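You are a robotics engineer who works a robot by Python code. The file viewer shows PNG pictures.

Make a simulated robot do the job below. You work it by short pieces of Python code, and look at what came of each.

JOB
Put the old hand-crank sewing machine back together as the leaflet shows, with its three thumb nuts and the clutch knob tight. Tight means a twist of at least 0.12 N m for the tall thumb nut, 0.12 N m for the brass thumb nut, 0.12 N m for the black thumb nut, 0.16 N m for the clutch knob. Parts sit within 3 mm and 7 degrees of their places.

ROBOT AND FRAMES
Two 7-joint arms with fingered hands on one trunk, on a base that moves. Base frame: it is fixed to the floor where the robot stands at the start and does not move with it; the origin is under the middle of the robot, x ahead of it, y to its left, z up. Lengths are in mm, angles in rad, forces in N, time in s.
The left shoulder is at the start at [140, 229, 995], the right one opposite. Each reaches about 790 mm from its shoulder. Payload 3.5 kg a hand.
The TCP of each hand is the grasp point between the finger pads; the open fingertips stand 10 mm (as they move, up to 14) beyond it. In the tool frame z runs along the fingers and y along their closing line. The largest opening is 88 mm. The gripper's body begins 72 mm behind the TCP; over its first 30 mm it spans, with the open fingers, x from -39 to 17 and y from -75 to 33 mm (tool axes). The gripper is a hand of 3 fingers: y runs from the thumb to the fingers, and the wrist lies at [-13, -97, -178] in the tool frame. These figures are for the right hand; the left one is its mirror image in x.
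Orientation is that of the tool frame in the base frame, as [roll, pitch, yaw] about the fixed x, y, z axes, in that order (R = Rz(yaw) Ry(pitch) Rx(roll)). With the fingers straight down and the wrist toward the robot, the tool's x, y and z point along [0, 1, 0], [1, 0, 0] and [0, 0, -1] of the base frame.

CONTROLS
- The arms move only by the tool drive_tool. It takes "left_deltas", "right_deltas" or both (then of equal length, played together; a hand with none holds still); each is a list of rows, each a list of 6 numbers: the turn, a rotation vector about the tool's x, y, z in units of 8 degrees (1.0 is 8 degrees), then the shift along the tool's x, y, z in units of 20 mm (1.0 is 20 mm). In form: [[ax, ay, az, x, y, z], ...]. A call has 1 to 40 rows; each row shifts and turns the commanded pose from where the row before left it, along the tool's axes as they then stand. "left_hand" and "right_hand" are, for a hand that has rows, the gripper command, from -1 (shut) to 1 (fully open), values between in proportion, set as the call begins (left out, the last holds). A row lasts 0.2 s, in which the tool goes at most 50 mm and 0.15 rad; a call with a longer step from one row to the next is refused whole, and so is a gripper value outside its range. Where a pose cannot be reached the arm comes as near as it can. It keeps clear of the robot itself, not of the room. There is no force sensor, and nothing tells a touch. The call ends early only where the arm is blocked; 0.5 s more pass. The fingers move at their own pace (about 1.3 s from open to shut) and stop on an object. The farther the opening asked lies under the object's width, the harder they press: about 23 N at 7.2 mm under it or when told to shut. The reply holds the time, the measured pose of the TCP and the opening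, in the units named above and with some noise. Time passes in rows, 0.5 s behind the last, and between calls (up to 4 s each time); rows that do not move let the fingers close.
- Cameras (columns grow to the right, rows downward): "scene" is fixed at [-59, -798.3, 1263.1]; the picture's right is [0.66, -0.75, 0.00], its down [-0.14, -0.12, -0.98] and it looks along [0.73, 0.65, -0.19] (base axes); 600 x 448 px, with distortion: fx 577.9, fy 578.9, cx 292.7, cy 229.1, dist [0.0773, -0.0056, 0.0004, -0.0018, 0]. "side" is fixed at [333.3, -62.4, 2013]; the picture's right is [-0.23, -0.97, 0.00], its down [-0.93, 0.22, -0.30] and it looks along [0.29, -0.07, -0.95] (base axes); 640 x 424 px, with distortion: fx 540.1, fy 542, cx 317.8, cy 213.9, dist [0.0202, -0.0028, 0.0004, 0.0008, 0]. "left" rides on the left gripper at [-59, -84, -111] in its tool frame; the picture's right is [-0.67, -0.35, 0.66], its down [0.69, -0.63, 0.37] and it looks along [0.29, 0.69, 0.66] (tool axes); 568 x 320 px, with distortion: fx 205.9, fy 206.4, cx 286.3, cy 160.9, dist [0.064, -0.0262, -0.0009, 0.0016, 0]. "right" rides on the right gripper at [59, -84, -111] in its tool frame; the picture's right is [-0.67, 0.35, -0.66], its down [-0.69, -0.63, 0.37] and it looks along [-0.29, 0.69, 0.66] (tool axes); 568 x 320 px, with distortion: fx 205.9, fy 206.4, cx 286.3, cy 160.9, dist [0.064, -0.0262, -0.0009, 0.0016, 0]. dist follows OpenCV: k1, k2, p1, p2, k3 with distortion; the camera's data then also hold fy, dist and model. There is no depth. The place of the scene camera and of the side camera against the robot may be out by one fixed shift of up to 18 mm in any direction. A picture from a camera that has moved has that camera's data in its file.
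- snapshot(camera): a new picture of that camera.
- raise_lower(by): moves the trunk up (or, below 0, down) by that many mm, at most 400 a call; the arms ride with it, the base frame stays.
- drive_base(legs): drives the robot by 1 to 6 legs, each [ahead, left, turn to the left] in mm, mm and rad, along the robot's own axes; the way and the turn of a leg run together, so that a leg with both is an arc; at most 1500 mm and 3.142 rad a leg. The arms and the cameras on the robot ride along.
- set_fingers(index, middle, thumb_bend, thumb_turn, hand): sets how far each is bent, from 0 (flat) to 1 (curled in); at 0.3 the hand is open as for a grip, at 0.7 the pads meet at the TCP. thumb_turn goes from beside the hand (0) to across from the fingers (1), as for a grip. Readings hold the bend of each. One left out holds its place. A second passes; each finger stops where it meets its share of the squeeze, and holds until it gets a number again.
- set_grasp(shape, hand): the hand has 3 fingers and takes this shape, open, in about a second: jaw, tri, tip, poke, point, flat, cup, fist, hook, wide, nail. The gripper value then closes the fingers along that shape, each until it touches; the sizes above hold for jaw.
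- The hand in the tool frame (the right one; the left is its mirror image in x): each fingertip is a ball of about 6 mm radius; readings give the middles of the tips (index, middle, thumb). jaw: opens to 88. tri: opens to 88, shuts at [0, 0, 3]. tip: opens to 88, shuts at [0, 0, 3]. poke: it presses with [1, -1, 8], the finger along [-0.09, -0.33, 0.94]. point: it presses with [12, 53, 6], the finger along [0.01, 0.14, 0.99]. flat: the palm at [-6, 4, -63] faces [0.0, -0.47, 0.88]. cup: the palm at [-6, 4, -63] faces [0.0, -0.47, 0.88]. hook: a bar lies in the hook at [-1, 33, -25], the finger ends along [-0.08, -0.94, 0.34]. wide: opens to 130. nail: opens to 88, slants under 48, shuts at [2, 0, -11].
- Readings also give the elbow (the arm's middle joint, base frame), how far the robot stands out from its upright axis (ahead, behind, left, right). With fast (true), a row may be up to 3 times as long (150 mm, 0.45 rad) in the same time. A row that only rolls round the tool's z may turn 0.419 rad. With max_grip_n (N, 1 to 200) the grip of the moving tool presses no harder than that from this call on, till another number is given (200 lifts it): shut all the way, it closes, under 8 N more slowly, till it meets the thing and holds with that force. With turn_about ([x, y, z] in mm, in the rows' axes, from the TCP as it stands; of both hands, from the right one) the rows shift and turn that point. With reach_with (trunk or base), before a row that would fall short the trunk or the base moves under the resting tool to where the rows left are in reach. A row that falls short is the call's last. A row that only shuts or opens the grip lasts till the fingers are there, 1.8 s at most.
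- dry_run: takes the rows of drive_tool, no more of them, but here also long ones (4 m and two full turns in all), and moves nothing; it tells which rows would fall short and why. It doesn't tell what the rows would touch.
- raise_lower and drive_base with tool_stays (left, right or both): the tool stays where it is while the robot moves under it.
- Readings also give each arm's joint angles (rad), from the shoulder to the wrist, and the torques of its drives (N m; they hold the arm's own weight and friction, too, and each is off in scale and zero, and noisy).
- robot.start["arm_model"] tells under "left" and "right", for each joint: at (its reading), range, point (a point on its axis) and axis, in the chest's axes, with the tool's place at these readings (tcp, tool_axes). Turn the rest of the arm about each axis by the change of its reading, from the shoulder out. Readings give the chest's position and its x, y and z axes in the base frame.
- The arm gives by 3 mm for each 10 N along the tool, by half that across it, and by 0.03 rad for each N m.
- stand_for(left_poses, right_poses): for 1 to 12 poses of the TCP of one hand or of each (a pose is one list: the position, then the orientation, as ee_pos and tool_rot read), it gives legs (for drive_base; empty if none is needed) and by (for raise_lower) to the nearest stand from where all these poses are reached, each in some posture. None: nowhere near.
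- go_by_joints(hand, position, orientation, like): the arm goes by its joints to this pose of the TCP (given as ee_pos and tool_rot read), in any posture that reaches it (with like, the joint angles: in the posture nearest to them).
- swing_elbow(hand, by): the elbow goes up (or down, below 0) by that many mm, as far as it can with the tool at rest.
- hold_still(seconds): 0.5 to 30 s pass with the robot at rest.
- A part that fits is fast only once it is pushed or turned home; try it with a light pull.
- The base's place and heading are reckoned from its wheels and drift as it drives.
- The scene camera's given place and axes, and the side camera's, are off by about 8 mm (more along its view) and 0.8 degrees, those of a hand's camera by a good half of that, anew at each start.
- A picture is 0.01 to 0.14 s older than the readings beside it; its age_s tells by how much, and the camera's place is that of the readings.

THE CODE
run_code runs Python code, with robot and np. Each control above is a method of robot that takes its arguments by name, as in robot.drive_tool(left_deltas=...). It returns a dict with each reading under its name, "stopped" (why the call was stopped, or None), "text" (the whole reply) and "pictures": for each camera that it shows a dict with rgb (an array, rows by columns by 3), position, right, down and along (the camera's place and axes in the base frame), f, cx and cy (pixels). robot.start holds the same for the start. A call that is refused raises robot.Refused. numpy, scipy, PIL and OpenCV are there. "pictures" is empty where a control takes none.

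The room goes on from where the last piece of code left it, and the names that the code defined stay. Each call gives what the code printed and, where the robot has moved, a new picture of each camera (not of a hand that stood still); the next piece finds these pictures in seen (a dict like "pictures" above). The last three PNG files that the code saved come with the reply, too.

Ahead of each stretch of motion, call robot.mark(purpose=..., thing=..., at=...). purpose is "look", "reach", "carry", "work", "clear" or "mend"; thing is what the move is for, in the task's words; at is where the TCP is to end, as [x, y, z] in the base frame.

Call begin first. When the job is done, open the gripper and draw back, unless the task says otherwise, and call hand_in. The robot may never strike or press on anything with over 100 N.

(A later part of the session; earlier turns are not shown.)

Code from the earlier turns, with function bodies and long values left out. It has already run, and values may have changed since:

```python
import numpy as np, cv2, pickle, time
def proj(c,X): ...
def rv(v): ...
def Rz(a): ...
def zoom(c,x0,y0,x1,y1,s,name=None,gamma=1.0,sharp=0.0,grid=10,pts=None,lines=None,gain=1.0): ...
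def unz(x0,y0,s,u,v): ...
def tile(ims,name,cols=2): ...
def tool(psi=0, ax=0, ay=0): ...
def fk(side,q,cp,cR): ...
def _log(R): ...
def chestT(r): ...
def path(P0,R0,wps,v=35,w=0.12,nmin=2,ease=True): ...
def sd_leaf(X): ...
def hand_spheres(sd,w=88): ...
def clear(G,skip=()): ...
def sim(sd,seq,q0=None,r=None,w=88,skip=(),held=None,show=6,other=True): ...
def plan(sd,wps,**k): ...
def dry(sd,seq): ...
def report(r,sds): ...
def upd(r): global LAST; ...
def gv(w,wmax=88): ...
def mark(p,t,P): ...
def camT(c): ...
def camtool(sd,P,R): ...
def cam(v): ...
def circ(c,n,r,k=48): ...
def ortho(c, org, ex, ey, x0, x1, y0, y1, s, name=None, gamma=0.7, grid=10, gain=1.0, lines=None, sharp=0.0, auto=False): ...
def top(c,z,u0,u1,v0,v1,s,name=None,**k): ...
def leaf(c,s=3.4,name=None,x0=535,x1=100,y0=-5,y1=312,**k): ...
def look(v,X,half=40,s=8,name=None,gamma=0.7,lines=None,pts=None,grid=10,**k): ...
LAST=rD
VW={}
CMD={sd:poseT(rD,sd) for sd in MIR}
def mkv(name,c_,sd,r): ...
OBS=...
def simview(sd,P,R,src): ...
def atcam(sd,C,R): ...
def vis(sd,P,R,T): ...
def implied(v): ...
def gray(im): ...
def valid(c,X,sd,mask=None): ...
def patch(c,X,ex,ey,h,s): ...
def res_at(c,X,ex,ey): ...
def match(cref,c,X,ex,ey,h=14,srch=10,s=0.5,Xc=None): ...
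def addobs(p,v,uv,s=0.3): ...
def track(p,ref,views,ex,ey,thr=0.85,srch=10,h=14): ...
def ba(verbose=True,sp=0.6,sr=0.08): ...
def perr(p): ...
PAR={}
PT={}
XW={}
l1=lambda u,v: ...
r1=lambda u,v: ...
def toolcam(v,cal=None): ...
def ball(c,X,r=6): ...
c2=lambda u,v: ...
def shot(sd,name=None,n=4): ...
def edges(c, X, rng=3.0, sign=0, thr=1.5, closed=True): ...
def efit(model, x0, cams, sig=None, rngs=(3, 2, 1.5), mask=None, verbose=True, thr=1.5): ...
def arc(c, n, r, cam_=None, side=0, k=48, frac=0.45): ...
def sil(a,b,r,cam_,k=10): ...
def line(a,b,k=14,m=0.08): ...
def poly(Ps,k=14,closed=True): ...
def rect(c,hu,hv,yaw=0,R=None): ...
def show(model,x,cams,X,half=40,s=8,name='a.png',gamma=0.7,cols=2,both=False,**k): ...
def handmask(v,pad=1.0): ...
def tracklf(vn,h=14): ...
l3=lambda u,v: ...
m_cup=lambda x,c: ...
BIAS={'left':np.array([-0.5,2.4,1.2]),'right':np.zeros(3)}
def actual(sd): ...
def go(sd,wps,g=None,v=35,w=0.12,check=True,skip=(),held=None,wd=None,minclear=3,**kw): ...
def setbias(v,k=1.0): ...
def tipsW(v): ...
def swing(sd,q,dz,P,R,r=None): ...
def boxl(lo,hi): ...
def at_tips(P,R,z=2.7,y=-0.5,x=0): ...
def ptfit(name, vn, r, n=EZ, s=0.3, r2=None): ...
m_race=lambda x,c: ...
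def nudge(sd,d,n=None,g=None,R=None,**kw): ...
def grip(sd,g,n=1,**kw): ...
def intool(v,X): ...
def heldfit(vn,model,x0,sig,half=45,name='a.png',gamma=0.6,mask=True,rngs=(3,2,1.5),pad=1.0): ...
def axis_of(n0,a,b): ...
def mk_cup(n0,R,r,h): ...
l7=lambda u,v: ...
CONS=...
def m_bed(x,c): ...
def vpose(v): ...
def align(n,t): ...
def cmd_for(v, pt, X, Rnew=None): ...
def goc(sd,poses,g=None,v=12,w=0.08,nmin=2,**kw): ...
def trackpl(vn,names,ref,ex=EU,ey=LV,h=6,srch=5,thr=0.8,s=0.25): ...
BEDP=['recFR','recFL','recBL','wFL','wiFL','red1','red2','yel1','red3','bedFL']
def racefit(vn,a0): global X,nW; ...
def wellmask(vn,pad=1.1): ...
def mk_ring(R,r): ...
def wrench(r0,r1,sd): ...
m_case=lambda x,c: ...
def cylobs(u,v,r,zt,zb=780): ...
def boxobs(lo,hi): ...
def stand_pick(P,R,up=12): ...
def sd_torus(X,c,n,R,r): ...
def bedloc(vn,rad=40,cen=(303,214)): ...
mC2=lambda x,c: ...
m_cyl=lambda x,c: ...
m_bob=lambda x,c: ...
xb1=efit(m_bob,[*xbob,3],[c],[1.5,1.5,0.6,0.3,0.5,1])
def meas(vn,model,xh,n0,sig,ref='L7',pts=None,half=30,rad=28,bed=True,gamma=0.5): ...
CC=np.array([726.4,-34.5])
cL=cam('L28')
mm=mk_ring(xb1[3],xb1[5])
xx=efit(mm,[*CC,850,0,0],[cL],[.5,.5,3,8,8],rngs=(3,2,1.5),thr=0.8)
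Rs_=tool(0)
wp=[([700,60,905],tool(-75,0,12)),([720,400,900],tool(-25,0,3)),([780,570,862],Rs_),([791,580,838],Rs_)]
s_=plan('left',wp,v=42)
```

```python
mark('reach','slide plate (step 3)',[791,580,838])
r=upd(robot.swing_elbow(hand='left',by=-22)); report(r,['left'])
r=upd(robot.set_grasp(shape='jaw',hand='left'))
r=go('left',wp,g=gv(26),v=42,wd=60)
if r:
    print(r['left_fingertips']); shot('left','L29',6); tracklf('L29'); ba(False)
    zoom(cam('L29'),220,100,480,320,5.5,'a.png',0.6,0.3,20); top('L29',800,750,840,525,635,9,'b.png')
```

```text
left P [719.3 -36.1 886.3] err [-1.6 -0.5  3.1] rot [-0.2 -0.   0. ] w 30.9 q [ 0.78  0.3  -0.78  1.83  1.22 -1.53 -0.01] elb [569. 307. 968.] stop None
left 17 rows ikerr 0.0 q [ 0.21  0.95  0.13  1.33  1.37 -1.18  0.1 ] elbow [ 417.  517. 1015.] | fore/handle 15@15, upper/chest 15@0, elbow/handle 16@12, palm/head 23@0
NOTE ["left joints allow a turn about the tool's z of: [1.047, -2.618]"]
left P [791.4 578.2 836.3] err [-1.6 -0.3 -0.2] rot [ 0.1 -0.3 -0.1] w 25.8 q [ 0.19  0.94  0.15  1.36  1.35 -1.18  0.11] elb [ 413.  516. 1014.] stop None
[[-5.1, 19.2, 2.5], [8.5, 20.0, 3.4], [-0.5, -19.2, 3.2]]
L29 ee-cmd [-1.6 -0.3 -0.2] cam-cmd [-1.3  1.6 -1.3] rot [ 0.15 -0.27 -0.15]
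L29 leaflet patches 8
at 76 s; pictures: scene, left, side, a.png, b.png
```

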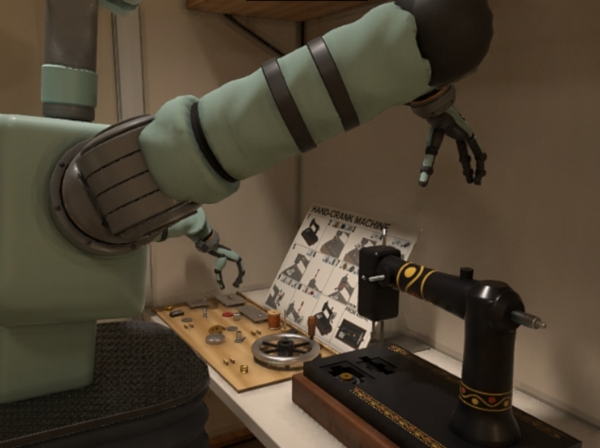

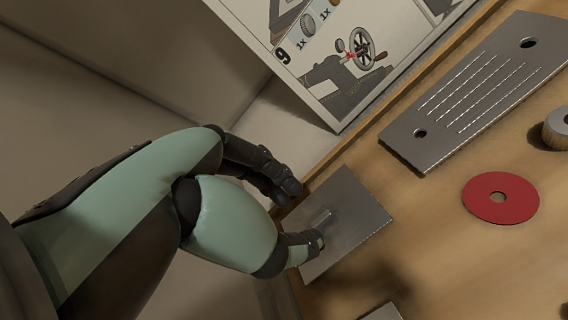

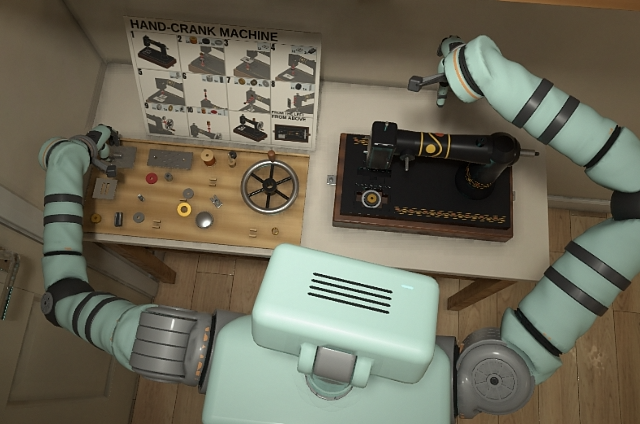

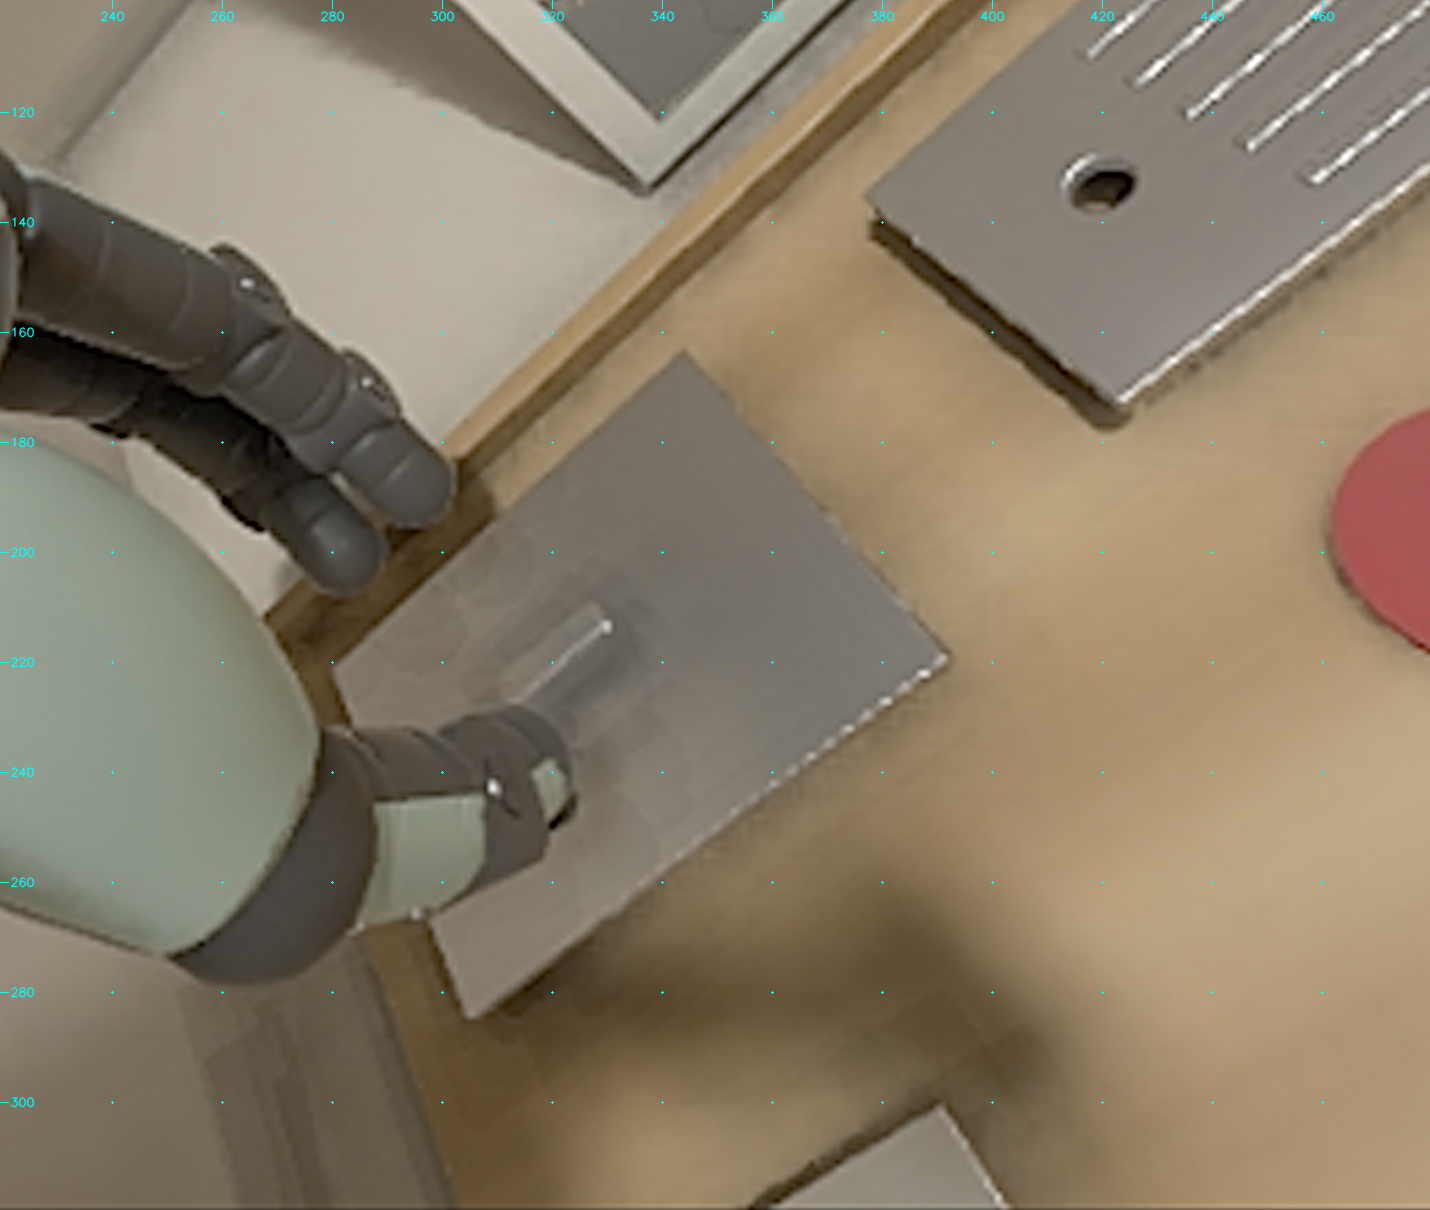

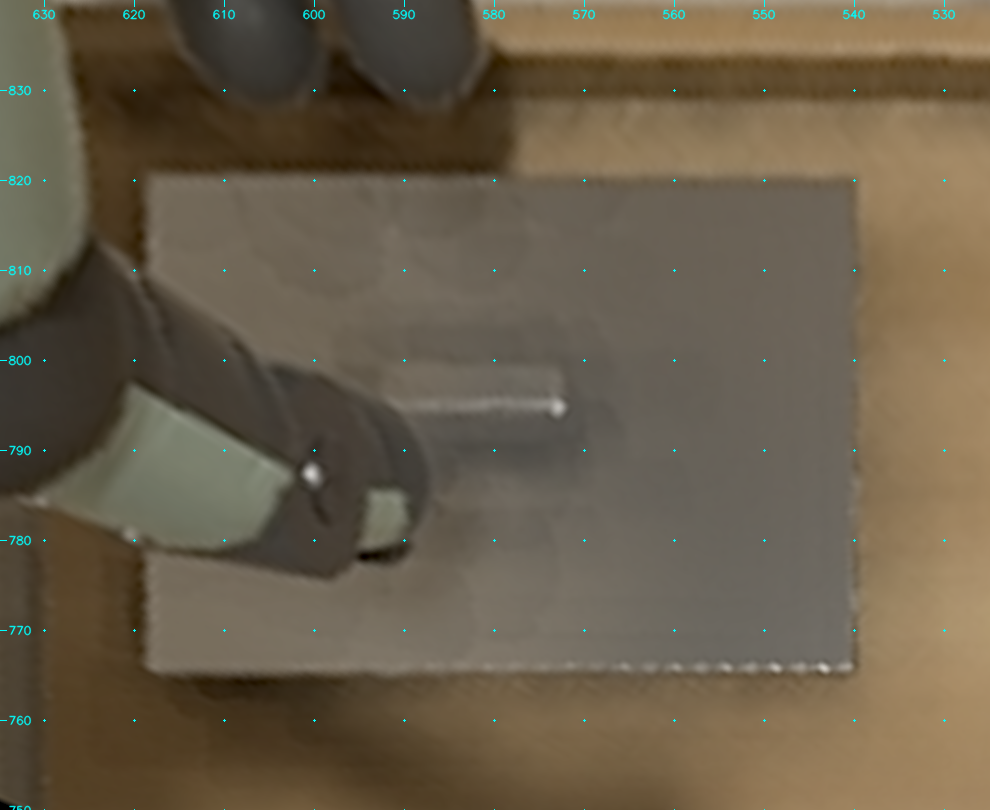

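```python
m_rect=lambda x,c:poly(rect(x[:3],x[4],x[5],x[3]),16)
c=cam('L29'); c['mask']=handmask('L29',1.1); c4=cam('L4'); c4['mask']=handmask('L4',1.2); cR0=cam('R0'); cR0['w']=0.5
xs=efit(m_rect,[793,579,798.5,0,28,40],[c,c4,cam('S0')],[2,2,2,2,1,1],rngs=(2,1.5,1.2))
def m_ridge(x,c):
    u,v,h,a,b=x; z=xs[2]; T=rect([u,v,z+h],a,b); B=rect([u,v,z],a,b)
    return [line(T[0],T[3]),line(T[1],T[2]),line(T[0],T[1]),line(B[0],B[3])]
xk=[xs[0],xs[1],8,3,10]
tile([look(c,[793,579,803],22,16,None,0.6,m_ridge(xk,c),gain=1.5),look(c,[793,579,803],22,16,None,0.6,gain=1.5),look(c4,[793,579,803],22,16,None,0.6,m_ridge(xk,c),gain=1.5),look('C0',[793,579,803],11,32,None,0.6,m_ridge(xk,c)+m_rect(xs,c),gain=1.3)],'a.png')
```

```text
fit [793.33 579.58 799.16   0.14  27.73  39.85] +- [0.28 0.26 0.47 0.29 0.15 0.21] n 124 med px 0.16
at 76 s; pictures: a.png
```

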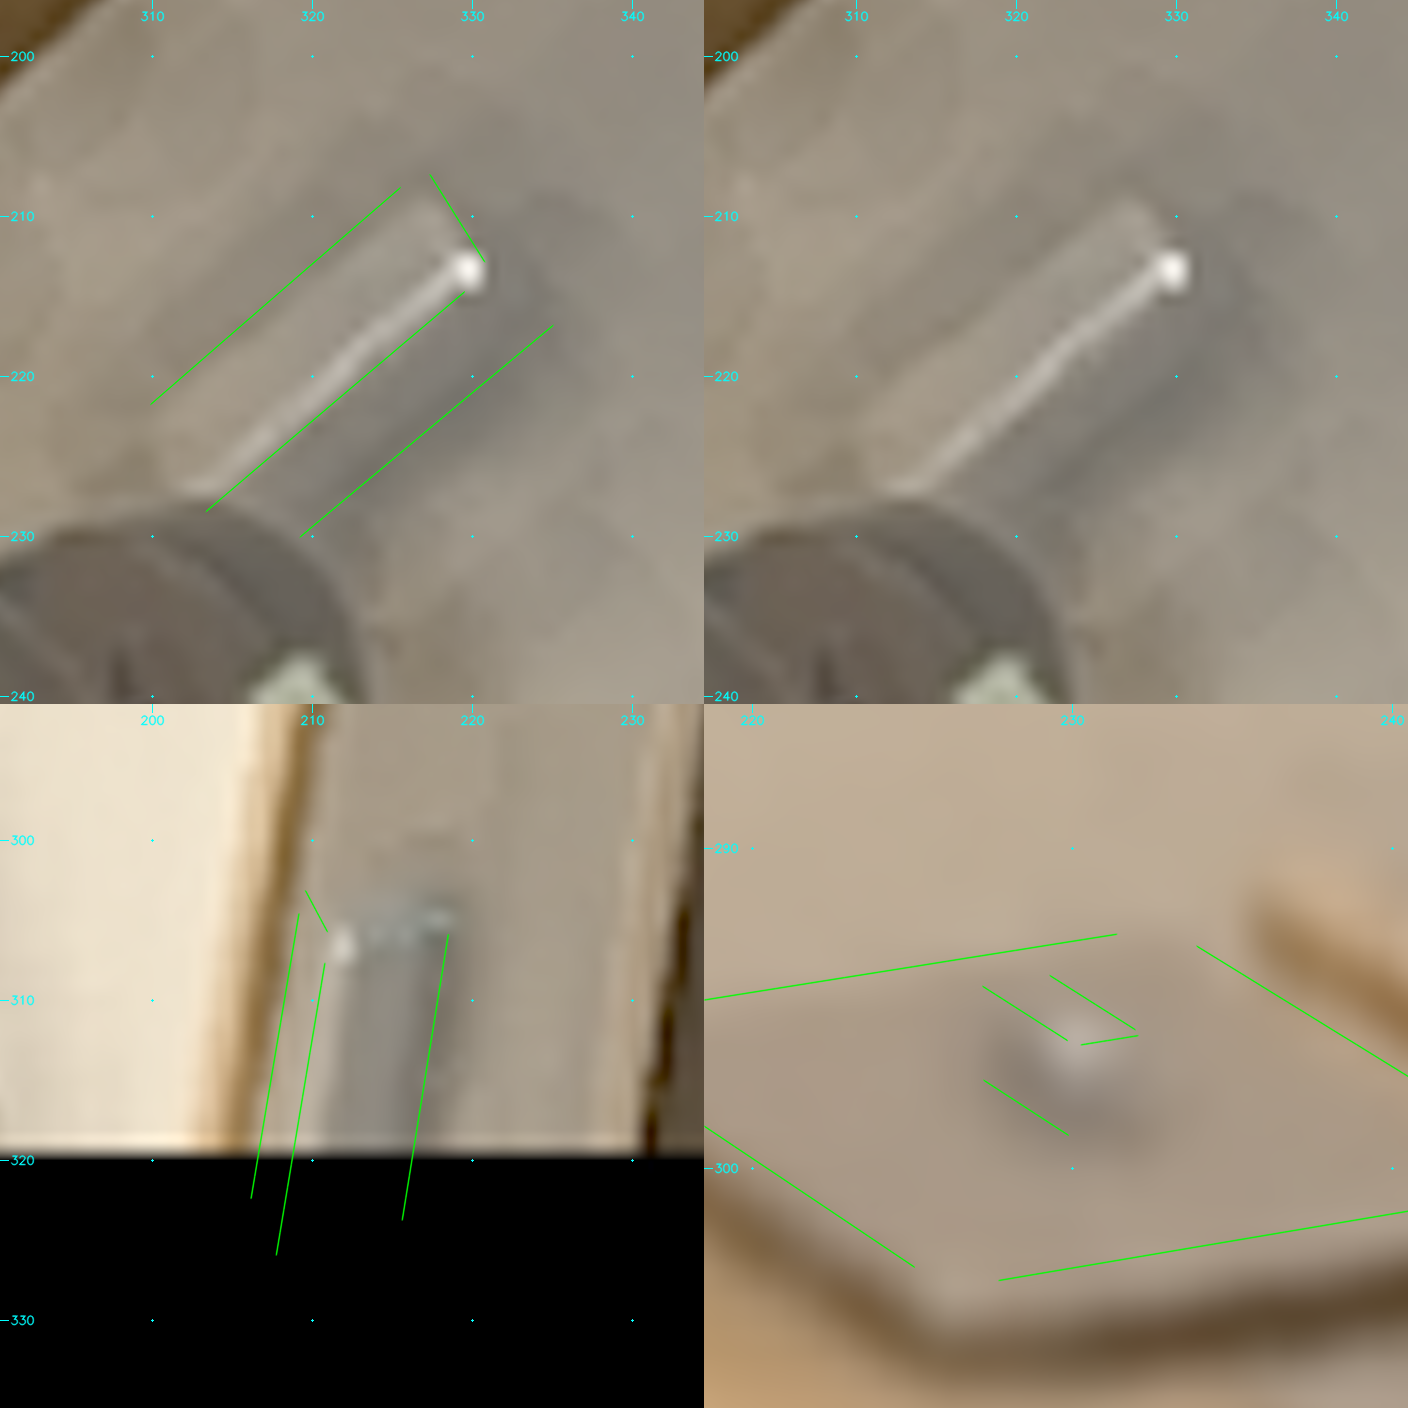

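```python
T_=cmd_for('L29',[1.5,0,3.0],[xs[0],xs[1],xs[2]+5.6],tool(xs[3])); print(T_[0]-CMD['left'][0]); r0=LAST
r=goc('left',[T_],v=9,g=gv(20)); print(wrench(r0,r,'left'),r['left_fingertips'])
shot('left','L30',3); c=cam('L30'); c['mask']=handmask('L30',1.1); x_=efit(m_rect,xs,[c],[2,2,2,2,.05,.05],rngs=(3,2,1.2)); P,R=vpose('L30'); print('pinch rel. to plate',P+R@[1.5,0,3]-x_[:3])
look(c,x_[:3],60,8,'a.png',0.6,m_rect(x_,c)+[ball(c,t) for t in tipsW('L30')])
```

```text
[  1.7   -0.87 -28.5 ]
NOTE ["left joints allow a turn about the tool's z of: [1.047, -2.443]"]
left P [793.1 577.2 809.7] err [-1.6 -0.5  1.7] rot [-0.  -0.4  0.1] w 20.0 q [ 0.21  0.88  0.15  1.3   1.31 -1.14  0.05] elb [ 417.  507. 1001.] stop None
[-1.12 -0.16  0.83] [[-5.8, 15.1, 2.0], [8.7, 16.1, 3.5], [0.2, -15.7, 1.1]]
L30 ee-cmd [-1.6 -0.5  1.7] cam-cmd [-2.5  0.8  1.5] rot [ 0.   -0.36  0.04]
fit [792.98 579.54 798.76   0.64  27.73  39.85] +- [0.27 0.26 0.53 0.32 0.05 0.05] n 39 med px 0.16
pinch rel. to plate [-0.34 -0.24  7.84]
at 77 s; pictures: scene, left, side, a.png
```

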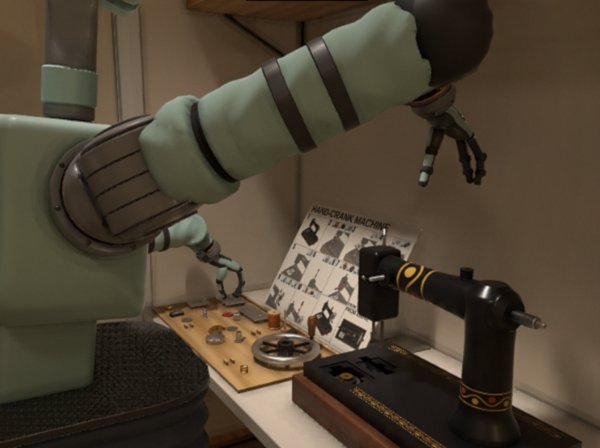

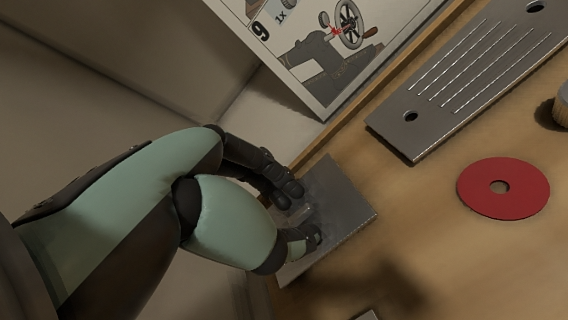

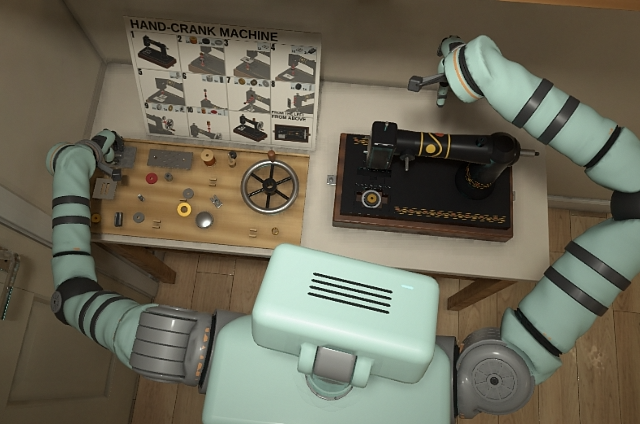

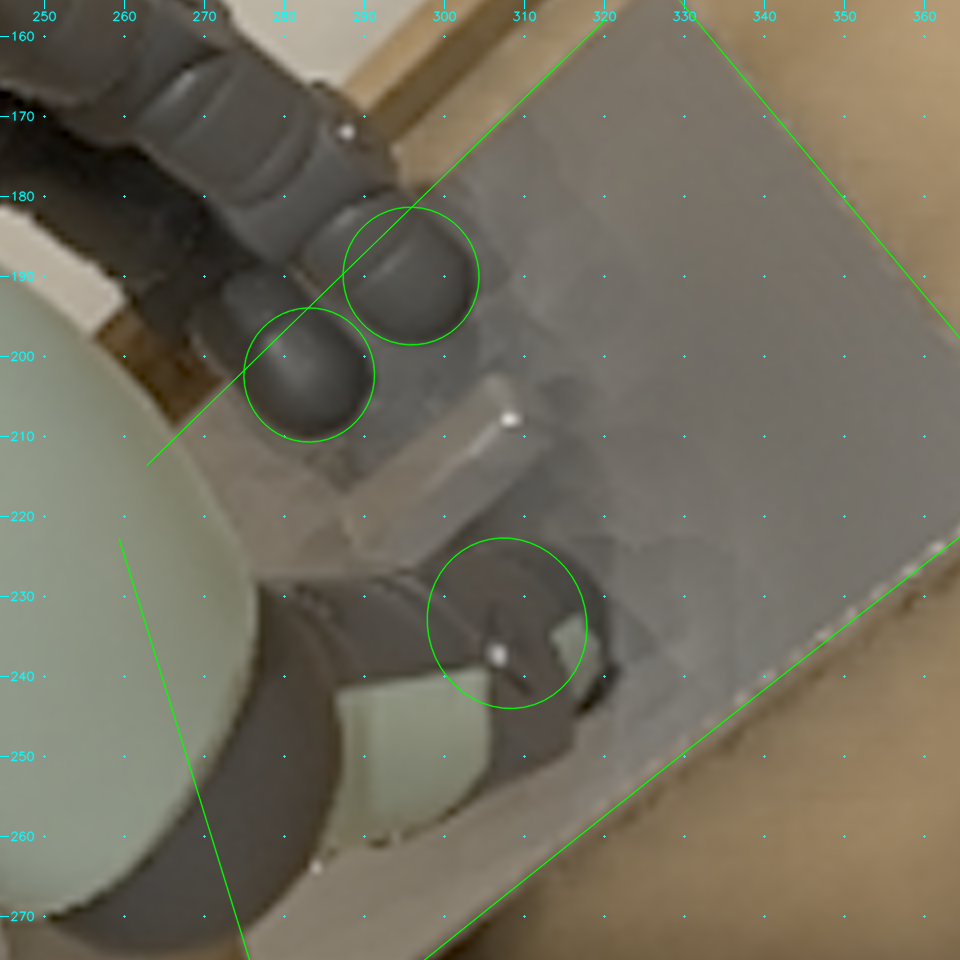

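```python
r0=LAST
r=nudge('left',[0.3,0,-2.6],1,quiet=True); print(wrench(r0,r,'left'))
r=grip('left',-1,2,max_grip_n=12); print(wrench(r0,r,'left'))
mark('carry','slide plate into its recess over the well',[725.6,-35,863])
r=nudge('left',[0,0,20],3); print(r['left_fingertips']); shot('left','L31',4)
def mk_plate(R0,hu,hv):
    return lambda x,c:poly(rect(x[:3],hu,hv,R=rv(np.radians(x[3:6]))@R0),16)
P,R=vpose('L30'); mS=mk_plate(R.T,xs[4],xs[5])
xh=heldfit('L31',mS,[1.5,0,8.5,0,0,0],[2,2,1.5,4,4,4],half=75,rngs=(4,2,1.2),pad=1.1)
```

```text
NOTE ["left joints allow a turn about the tool's z of: [1.047, -2.443]"]
[-0.4   0.39  4.58]
NOTE ["left joints allow a turn about the tool's z of: [1.047, -2.443]"]
left P [793.2 576.5 808.6] err [-1.8 -1.2  3.2] rot [-0.  -0.4  0.1] w 2.4 q [ 0.21  0.88  0.15  1.29  1.31 -1.14  0.05] elb [ 421.  506. 1000.] stop None
tips [[-4.5, 7.4, 4.7], [9.7, 10.0, 3.6], [-0.1, -11.1, 2.7]] [0.67, 0.67, 0.68, 1.0]
[1.79 0.44 4.06]
NOTE ["left joints allow a turn about the tool's z of: [1.047, -2.618]"]
left P [792.5 576.3 828. ] err [-2.5 -1.3  2.6] rot [-0.  -0.4  0.1] w 0.4 q [ 0.2   0.92  0.16  1.35  1.33 -1.18  0.11] elb [ 416.  510. 1003.] stop None
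[[-4.1, 7.4, 4.1], [8.8, 7.0, 3.5], [-0.3, -6.2, 2.7]]
L31 ee-cmd [-2.5 -1.3  2.6] cam-cmd [-3.5 -0.7  0.8] rot [-0.06 -0.28  0.06]
fit [ 1.89 -0.49  7.74 -2.69 -0.68 -2.11] +- [0.36 0.55 0.88 1.44 1.26 0.5 ] n 43 med px 0.25
at 80 s; pictures: scene, left, side, a.png
```

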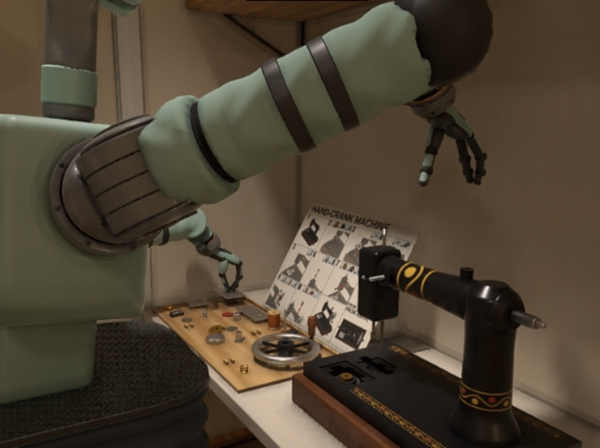

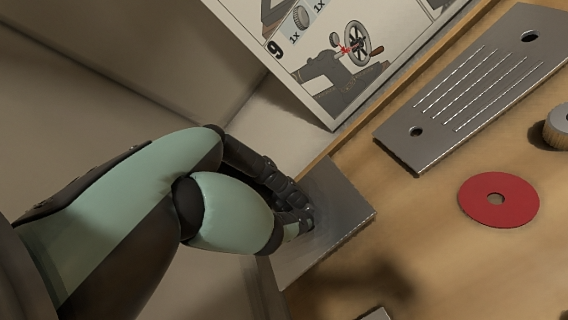

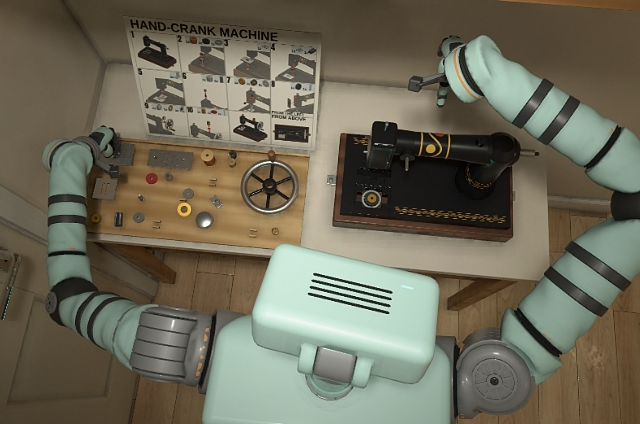

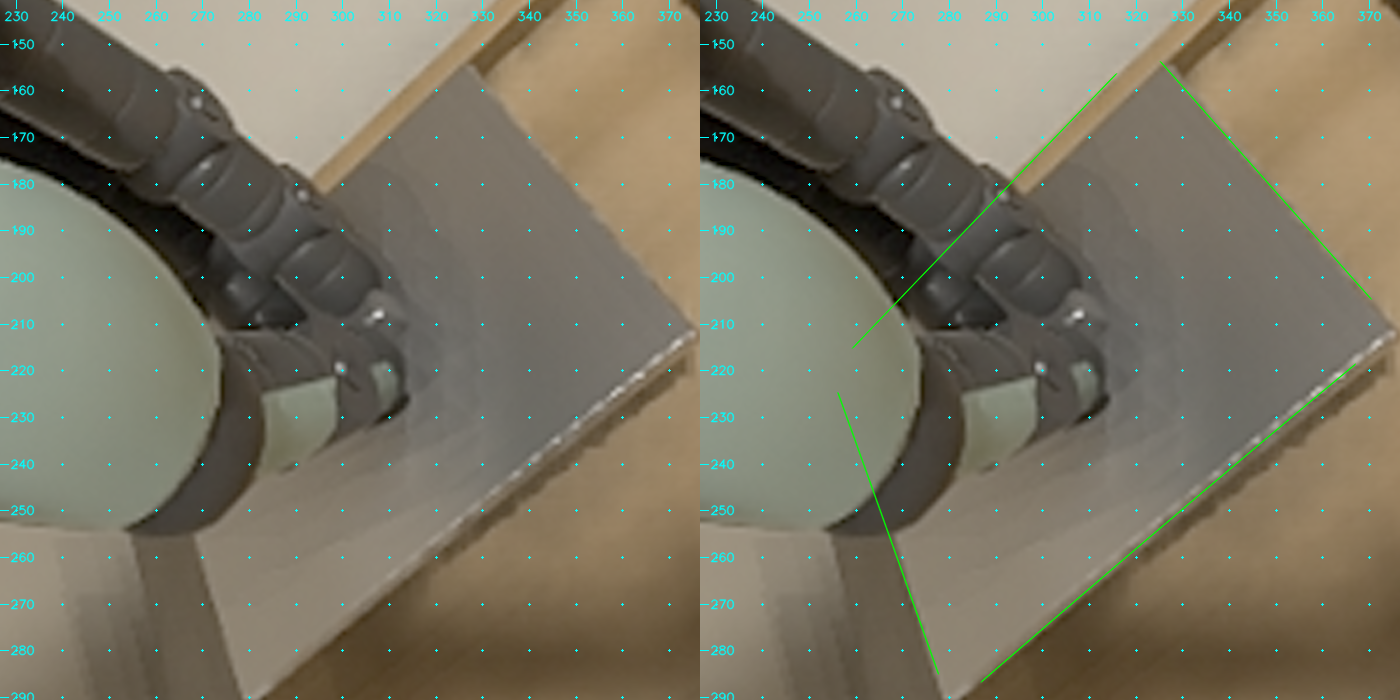

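```python
heldS=np.array([[1.5+a,b,10,4] for a in np.linspace(-37,37,7) for b in (-25,0,25)])
OBS.pop('slide'); OBS['riser1']=boxobs([770,545,780],[818,615,796.5]); BIAS['left']=np.array([-1.5,0.5,1.5])
r=go('left',[([775,565,880],Rs_),([715,330,900],Rs_),([708,60,895],Rs_),([718,-32,882],Rs_),([725.6,-36.5,874],Rs_)],v=36,wd=8,held=heldS)
if r:
    shot('left','L32',6); trackpl('L32',BEDP,'L7'); ba(False)
    xh=heldfit('L32',mS,[1.9,-1,9,0,0,0],[2,2,1.5,4,4,4],half=75,rngs=(3,2,1.2),pad=1.1,gamma=0.5)
    zoom(cam('L32'),200,0,568,320,4,'b.png',0.5,0.3,20)
```

```text
left 20 rows ikerr 0.0 q [ 0.75  0.03 -0.89  1.73  0.74 -2.22  1.89] elbow [544. 231. 951.] | palm/head 6@19, fingers/head 6@19, held/bed 7@19, upper/chest 7@18
NOTE ["left joints allow a turn about the tool's z of: [5.585, -0.349]"]
left P [724.  -36.1 875.9] err [-3.1  0.9  3.4] rot [-0.1 -0.3 -0. ] w 0.3 q [ 0.72  0.02 -0.87  1.77  0.72 -2.24  1.87] elb [539. 229. 946.] stop None
L32 ee-cmd [-3.1  0.9  3.4] cam-cmd [-2.7  0.4  0.8] rot [-0.2  -0.29 -0.  ]
L32 tracked ['red1', 'red2', 'yel1']
fit [ 2.31 -1.13 10.34  2.65 -0.14  1.16] +- [0.31 0.45 0.75 0.98 1.03 0.43] n 41 med px 0.08
at 85 s; pictures: scene, left, side, a.png, b.png
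```

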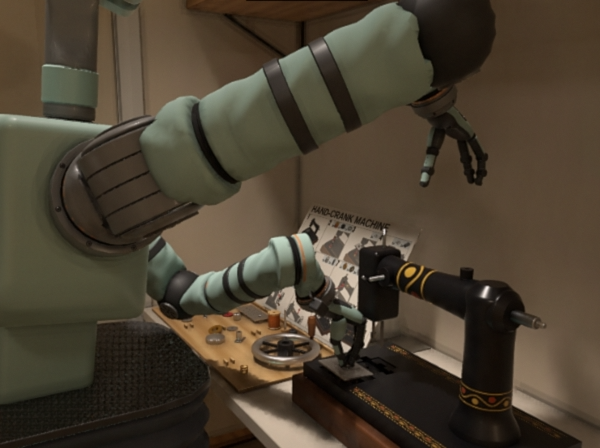

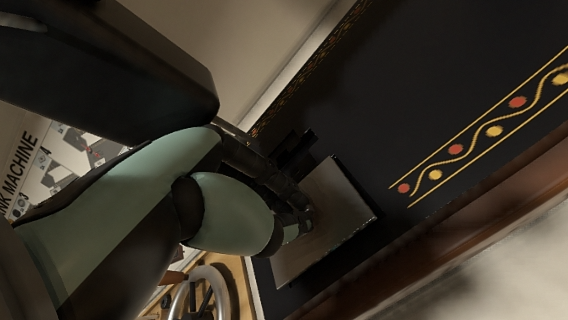

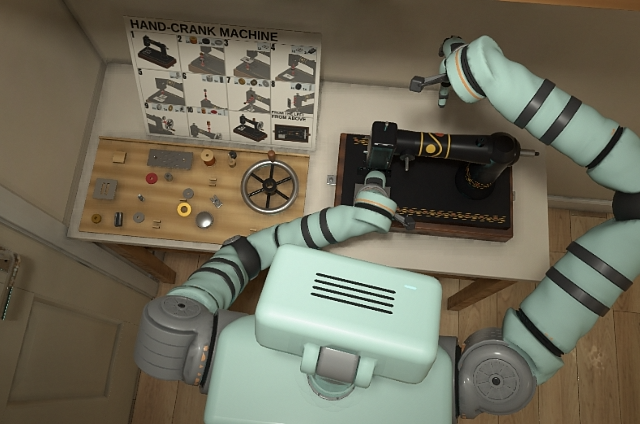

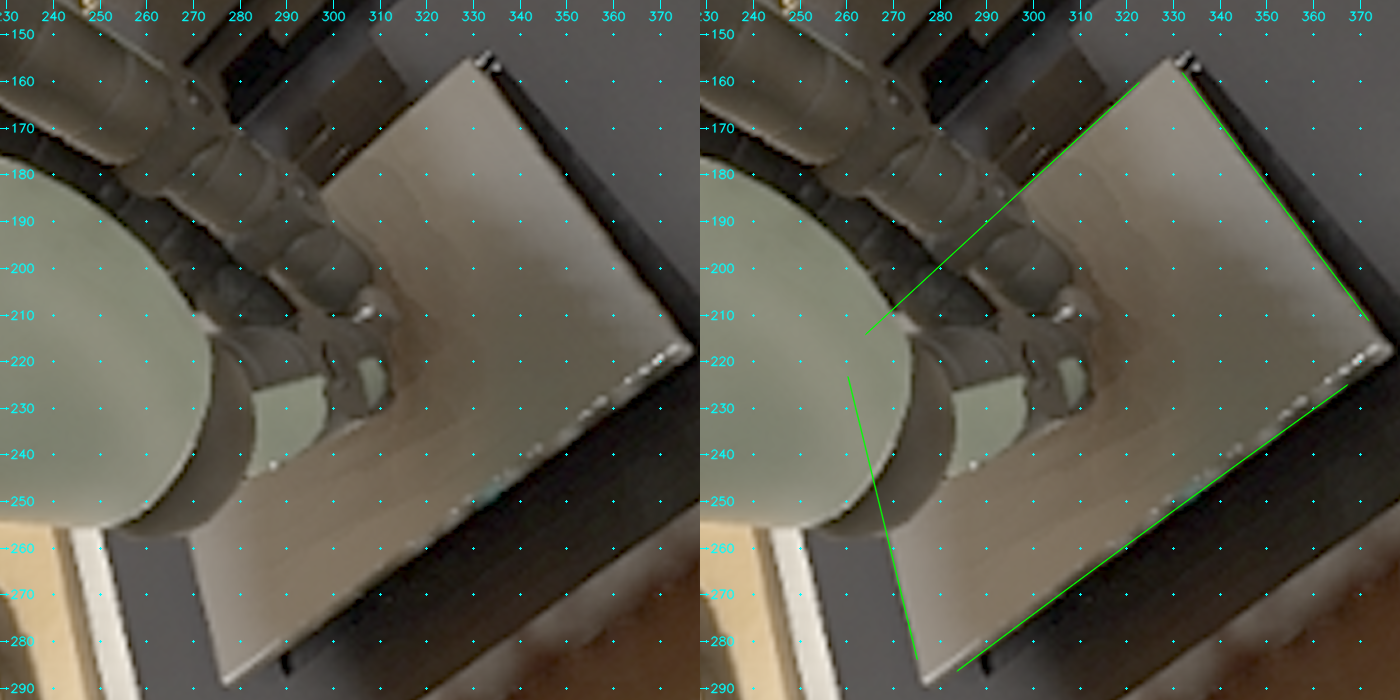

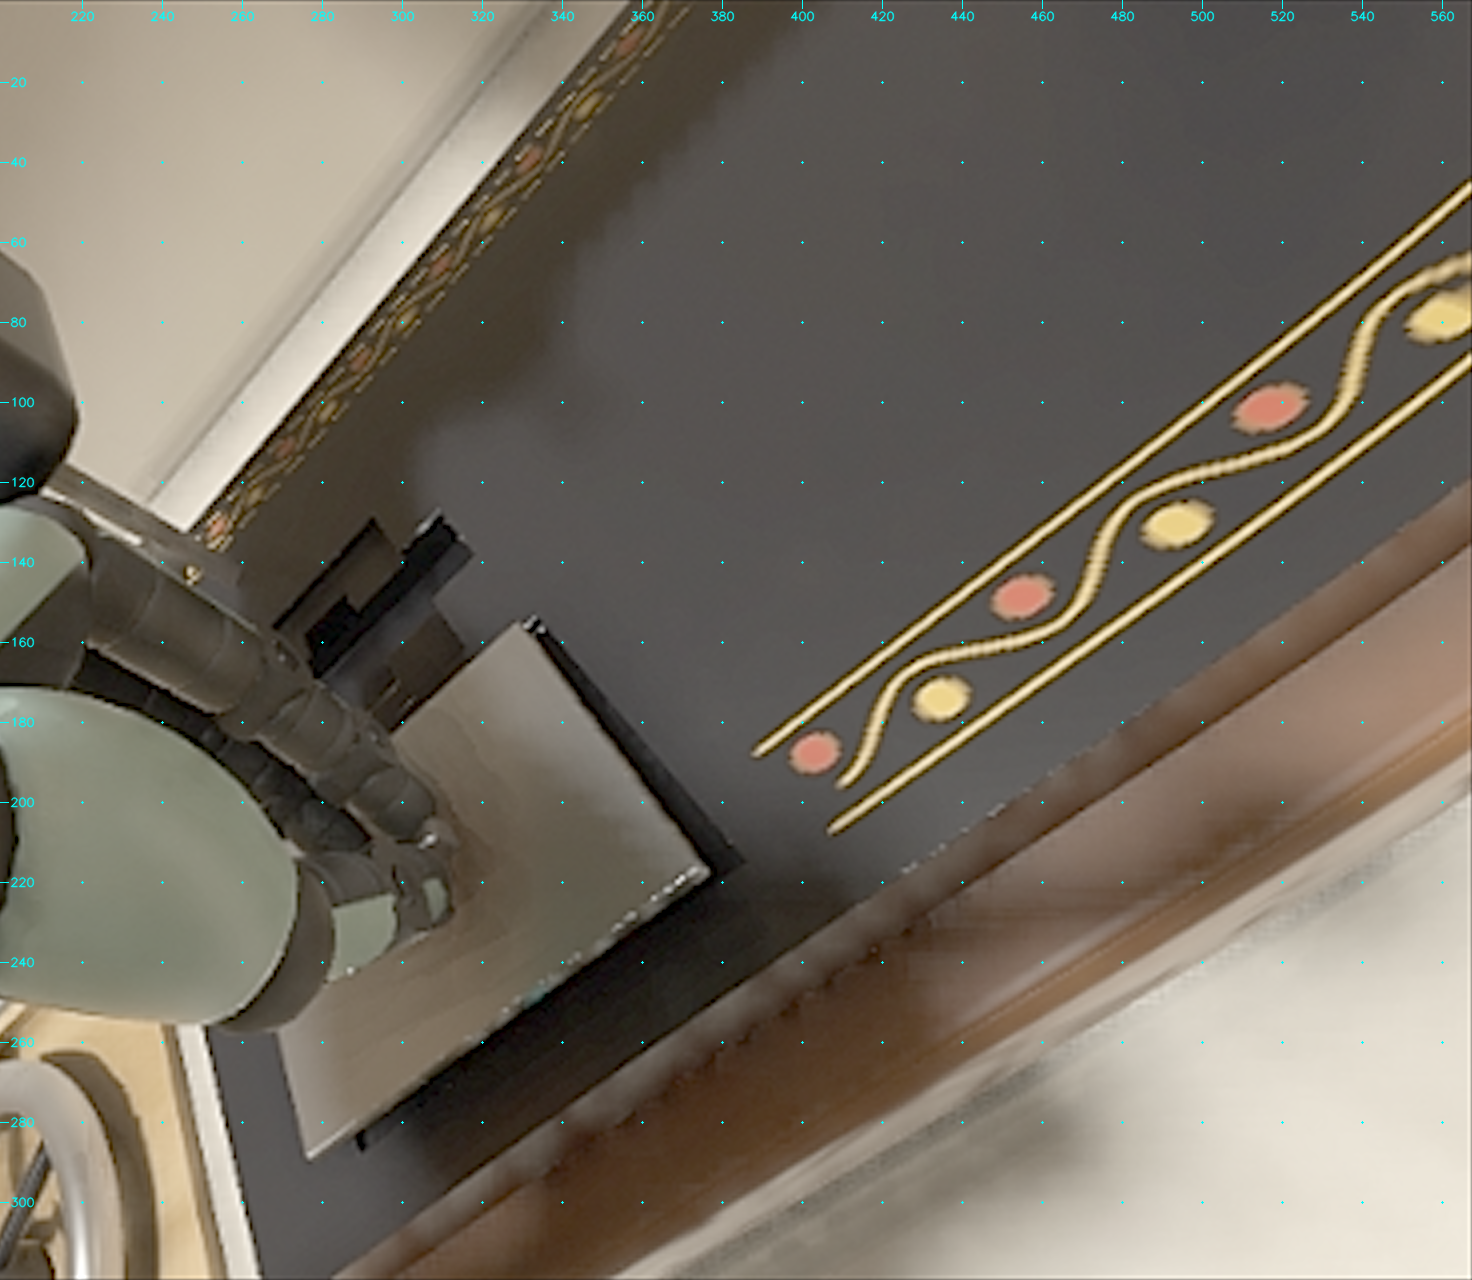

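```python
for n,a_ in dict(red1=(815,752),red2=(1022,596),red3=(1270,406),yel1=(941,698),recFR=(746,862),recFL=(361,1150)).items(): addobs(n,'L32',l7(*a_),0.3)
addobs('recBR','L32',l7(536,616),0.5); addobs('recBR','L28',unz(285,175,8,15,205),0.6); CONS+=[('recBR','recFR',2,0,0.2)]
ba()
for n in ('recFR','recFL','recBL','recBR','red1','red3'): print(n,XW[n],np.round(proj(cam('L32'),XW[n])-PT[n]['L32'][0],2) if 'L32' in PT[n] else '')
hv=[n for n in VW if 'v_'+n in PAR and VW[n].get('stand')==2 and 'Pe' in VW[n]]
E=np.array([VW[n]['Pe']-vpose(n)[0] for n in hv]); I_=np.array([VW[n]['Pi']-vpose(n)[0] for n in hv]); print('ee',E.mean(0),E.std(0),'cam',I_.mean(0),I_.std(0))
xh=heldfit('L32',mS,xh,[1,1,1,4,4,4],half=75,rngs=(2,1.2),pad=1.1,gamma=0.5)
P,R=vpose('L32'); RS0=vpose('L30')[1].T; RW=R@rv(np.radians(xh[3:6]))@RS0; X=P+R@xh[:3]; print(X,np.degrees(_log(RW)))
```

```text
m_left [ 2.15 13.57  4.19  0.34 -0.03  0.06] +- [0.34 0.32 0.63 0.05 0.05 0.06]
m_right [-3.97 -1.55 -3.35 -0.06  0.14 -0.46] +- [0.57 0.6  0.66 0.08 0.07 0.08]
f_side [-17.21   8.03  -1.02  -0.33   0.17  -0.32] +- [1.62 1.68 1.18 0.07 0.08 0.07]
f_scene [-7.88 15.05  0.63 -0.29 -0.39 -0.96] +- [1.39 1.06 1.41 0.05 0.06 0.06]
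s_0 [-2.4  -0.25 -0.    0.    0.   -0.12] +- [0.83 1.   0.05 0.   0.   0.09]
s_1 [-1.23  0.38 -0.01 -0.    0.   -0.06] +- [0.62 0.85 0.05 0.   0.   0.07]
{'C0': (156, 0.15), 'L0': (100, 0.11), 'L1': (159, 0.09), 'L10': (3, 0.13), 'L11': (3, 0.09), 'L12': (4, 0.05), 'L13': (3, 0.11), 'L14': (3, 0.08), 'L15': (46, 0.11), 'L16': (37, 0.14), 'L17': (4, 0.03), 'L18': (2, 0.12), 'L19': (3, 0.14), 'L2': (153, 0.09), 'L20': (2, 0.1), 'L21': (3, 0.08), 'L22': (4, 0.17), 'L25': (5, 0.07), 'L26': (2, 0.04), 'L27': (2, 0.06), 'L28': (7, 0.23), 'L29': (8, 0.06), 'L3': (44, 0.12), 'L32': (7, 0.24), 'L4': (71, 0.07), 'L5': (62, 0.05), 'L6': (74, 0.05), 'L7': (14, 0.12), 'L8': (5, 0.12), 'L9': (3, 0.04), 'LA': (88, 0.14), 'LB': (71, 0.1), 'R0': (160, 0.14), 'R1': (44, 0.23), 'R2': (26, 0.12), 'S0': (191, 0.14)}
view corr rms [0.35 0.32 0.43 0.02 0.01 0.03]
recFR [697.81 -74.94 853.9 ] [-2.56 -0.25]
recFL [697.72   5.32 853.75] [-0.23  0.06]
recBL [754.42   5.01 853.63] 
recBR [754.74 -76.14 853.95] [0.38 0.01]
red1 [702.97 -93.18 854.39] [-0.08  0.02]
red3 [ 702.94 -156.02  854.4 ] [-0.07  0.07]
ee [ 0.01 -0.56  0.22] [0.68 0.63 0.59] cam [-0.02  0.56 -0.27] [0.56 0.57 0.63]
fit [ 2.42 -1.1  10.48  2.58  0.02  1.15] +- [0.26 0.37 0.6  0.87 0.88 0.41] n 41 med px 0.07
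[723.05 -33.77 864.6 ] [-0.06  2.38 -1.49]
at 85 s; pictures: a.png
```

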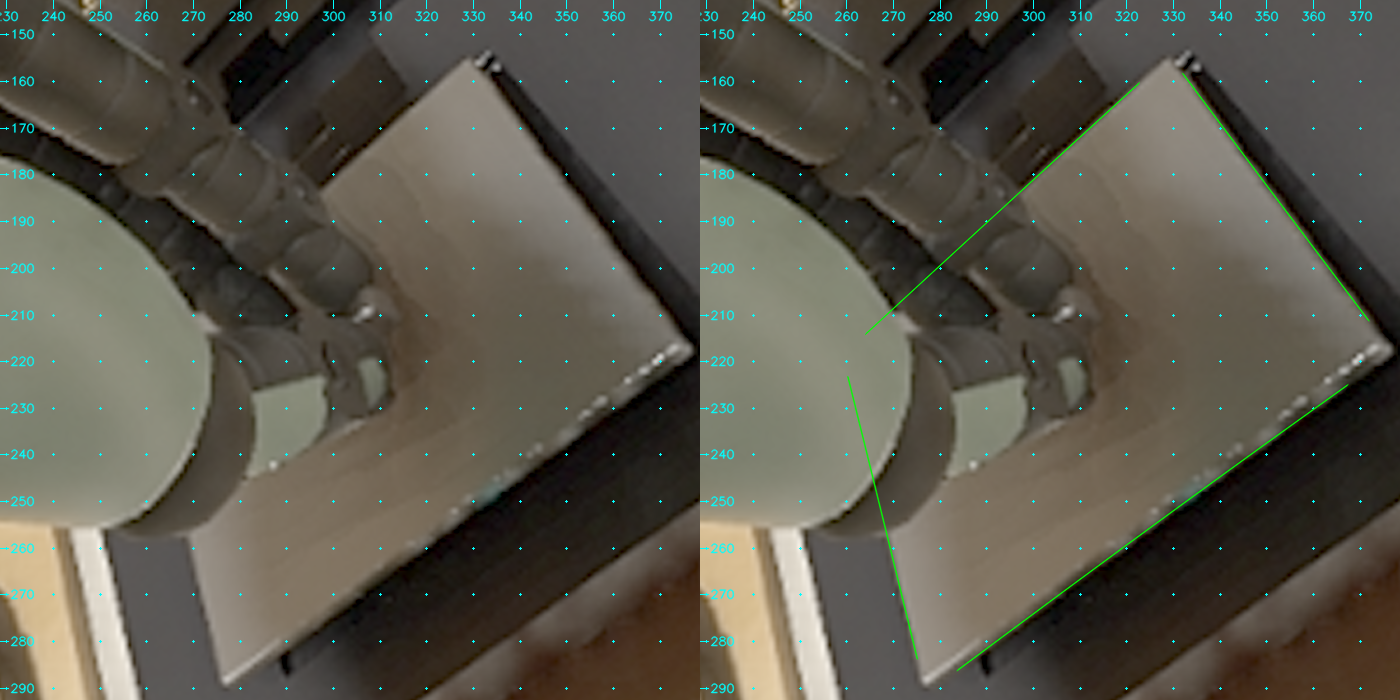

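```python
del PT['recFR']['L7'],PT['recFR']['R1']
for k in list(PT['recFR']):
    if k!='L32': pass
SL=np.array([726.1,-35.3]); ZB=854.1
def place_cmd(vn,xh,R0,X,RWt=np.eye(3),k=1.0):
    P,R=vpose(vn); RW=R@rv(np.radians(xh[3:6]))@R0; Q=rv(k*_log(RWt@RW.T)); return cmd_for(vn,xh[:3],X,Q@R)
T_=place_cmd('L32',xh,RS0,[*SL,ZB+5.3],Rz(-0.15)); print(T_[0]-CMD['left'][0]); sim('left',[T_],w=8,show=3)
r=goc('left',[(T_[0]+[0,0,2],T_[1]),T_],v=4,nmin=3); r0=r
def measP(vn,model,xh,R0,ref='L32',pts=('red1','red2','red3','yel1','recFL'),half=75,sig=[1,1,.7,3,3,3],gamma=0.5):
    shot('left',vn,6); trackpl(vn,pts,ref,h=5); ba(False)
    xh=heldfit(vn,model,xh,sig,half=half,rngs=(2.5,1.5,1.2),pad=1.1,gamma=gamma); P,R=vpose(vn); RW=R@rv(np.radians(xh[3:6]))@R0; X=P+R@xh[:3]; print('part',X,np.degrees(_log(RW))); return xh,X,RW
xh,X,RW=measP('L33',mS,xh,RS0)
cL=cam('L33'); tile([look(cL,X,80,4.4,None,0.4),look(cL,X,80,4.4,None,0.4,poly(rect([*SL,ZB],28.6,40.7,-0.15)))],'b.png')
```

```text
[ 2.67 -1.52 -5.17]
left 1 rows ikerr 0.0 q [ 0.74  0.04 -0.91  1.72  0.66 -2.18  1.89] elbow [541. 230. 948.] | tips/bed 5@0, upper/chest 6@0, palm/head 6@0
NOTE ["left joints allow a turn about the tool's z of: [5.585, -0.349]"]
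left P [728.4 -39.6 870.5] err [-1.4 -1.1  3.2] rot [-0.  -0.3  0. ] w 0.3 q [ 0.73  0.02 -0.91  1.75  0.66 -2.21  1.9 ] elb [539. 230. 947.] stop None
L33 ee-cmd [-1.4 -1.1  3.2] cam-cmd [-2.5  1.   1.9] rot [ 0.08 -0.35  0.01]
L33 tracked ['red1', 'red2', 'red3', 'yel1', 'recFL']
fit [ 2.54 -0.47 10.72  4.13 -0.5   1.25] +- [0.23 0.32 0.52 0.78 0.79 0.4 ] n 43 med px 0.08
part [727.53 -36.13 859.61] [-0.31  1.49 -0.18]
at 86 s; pictures: scene, left, side, a.png, b.png
```

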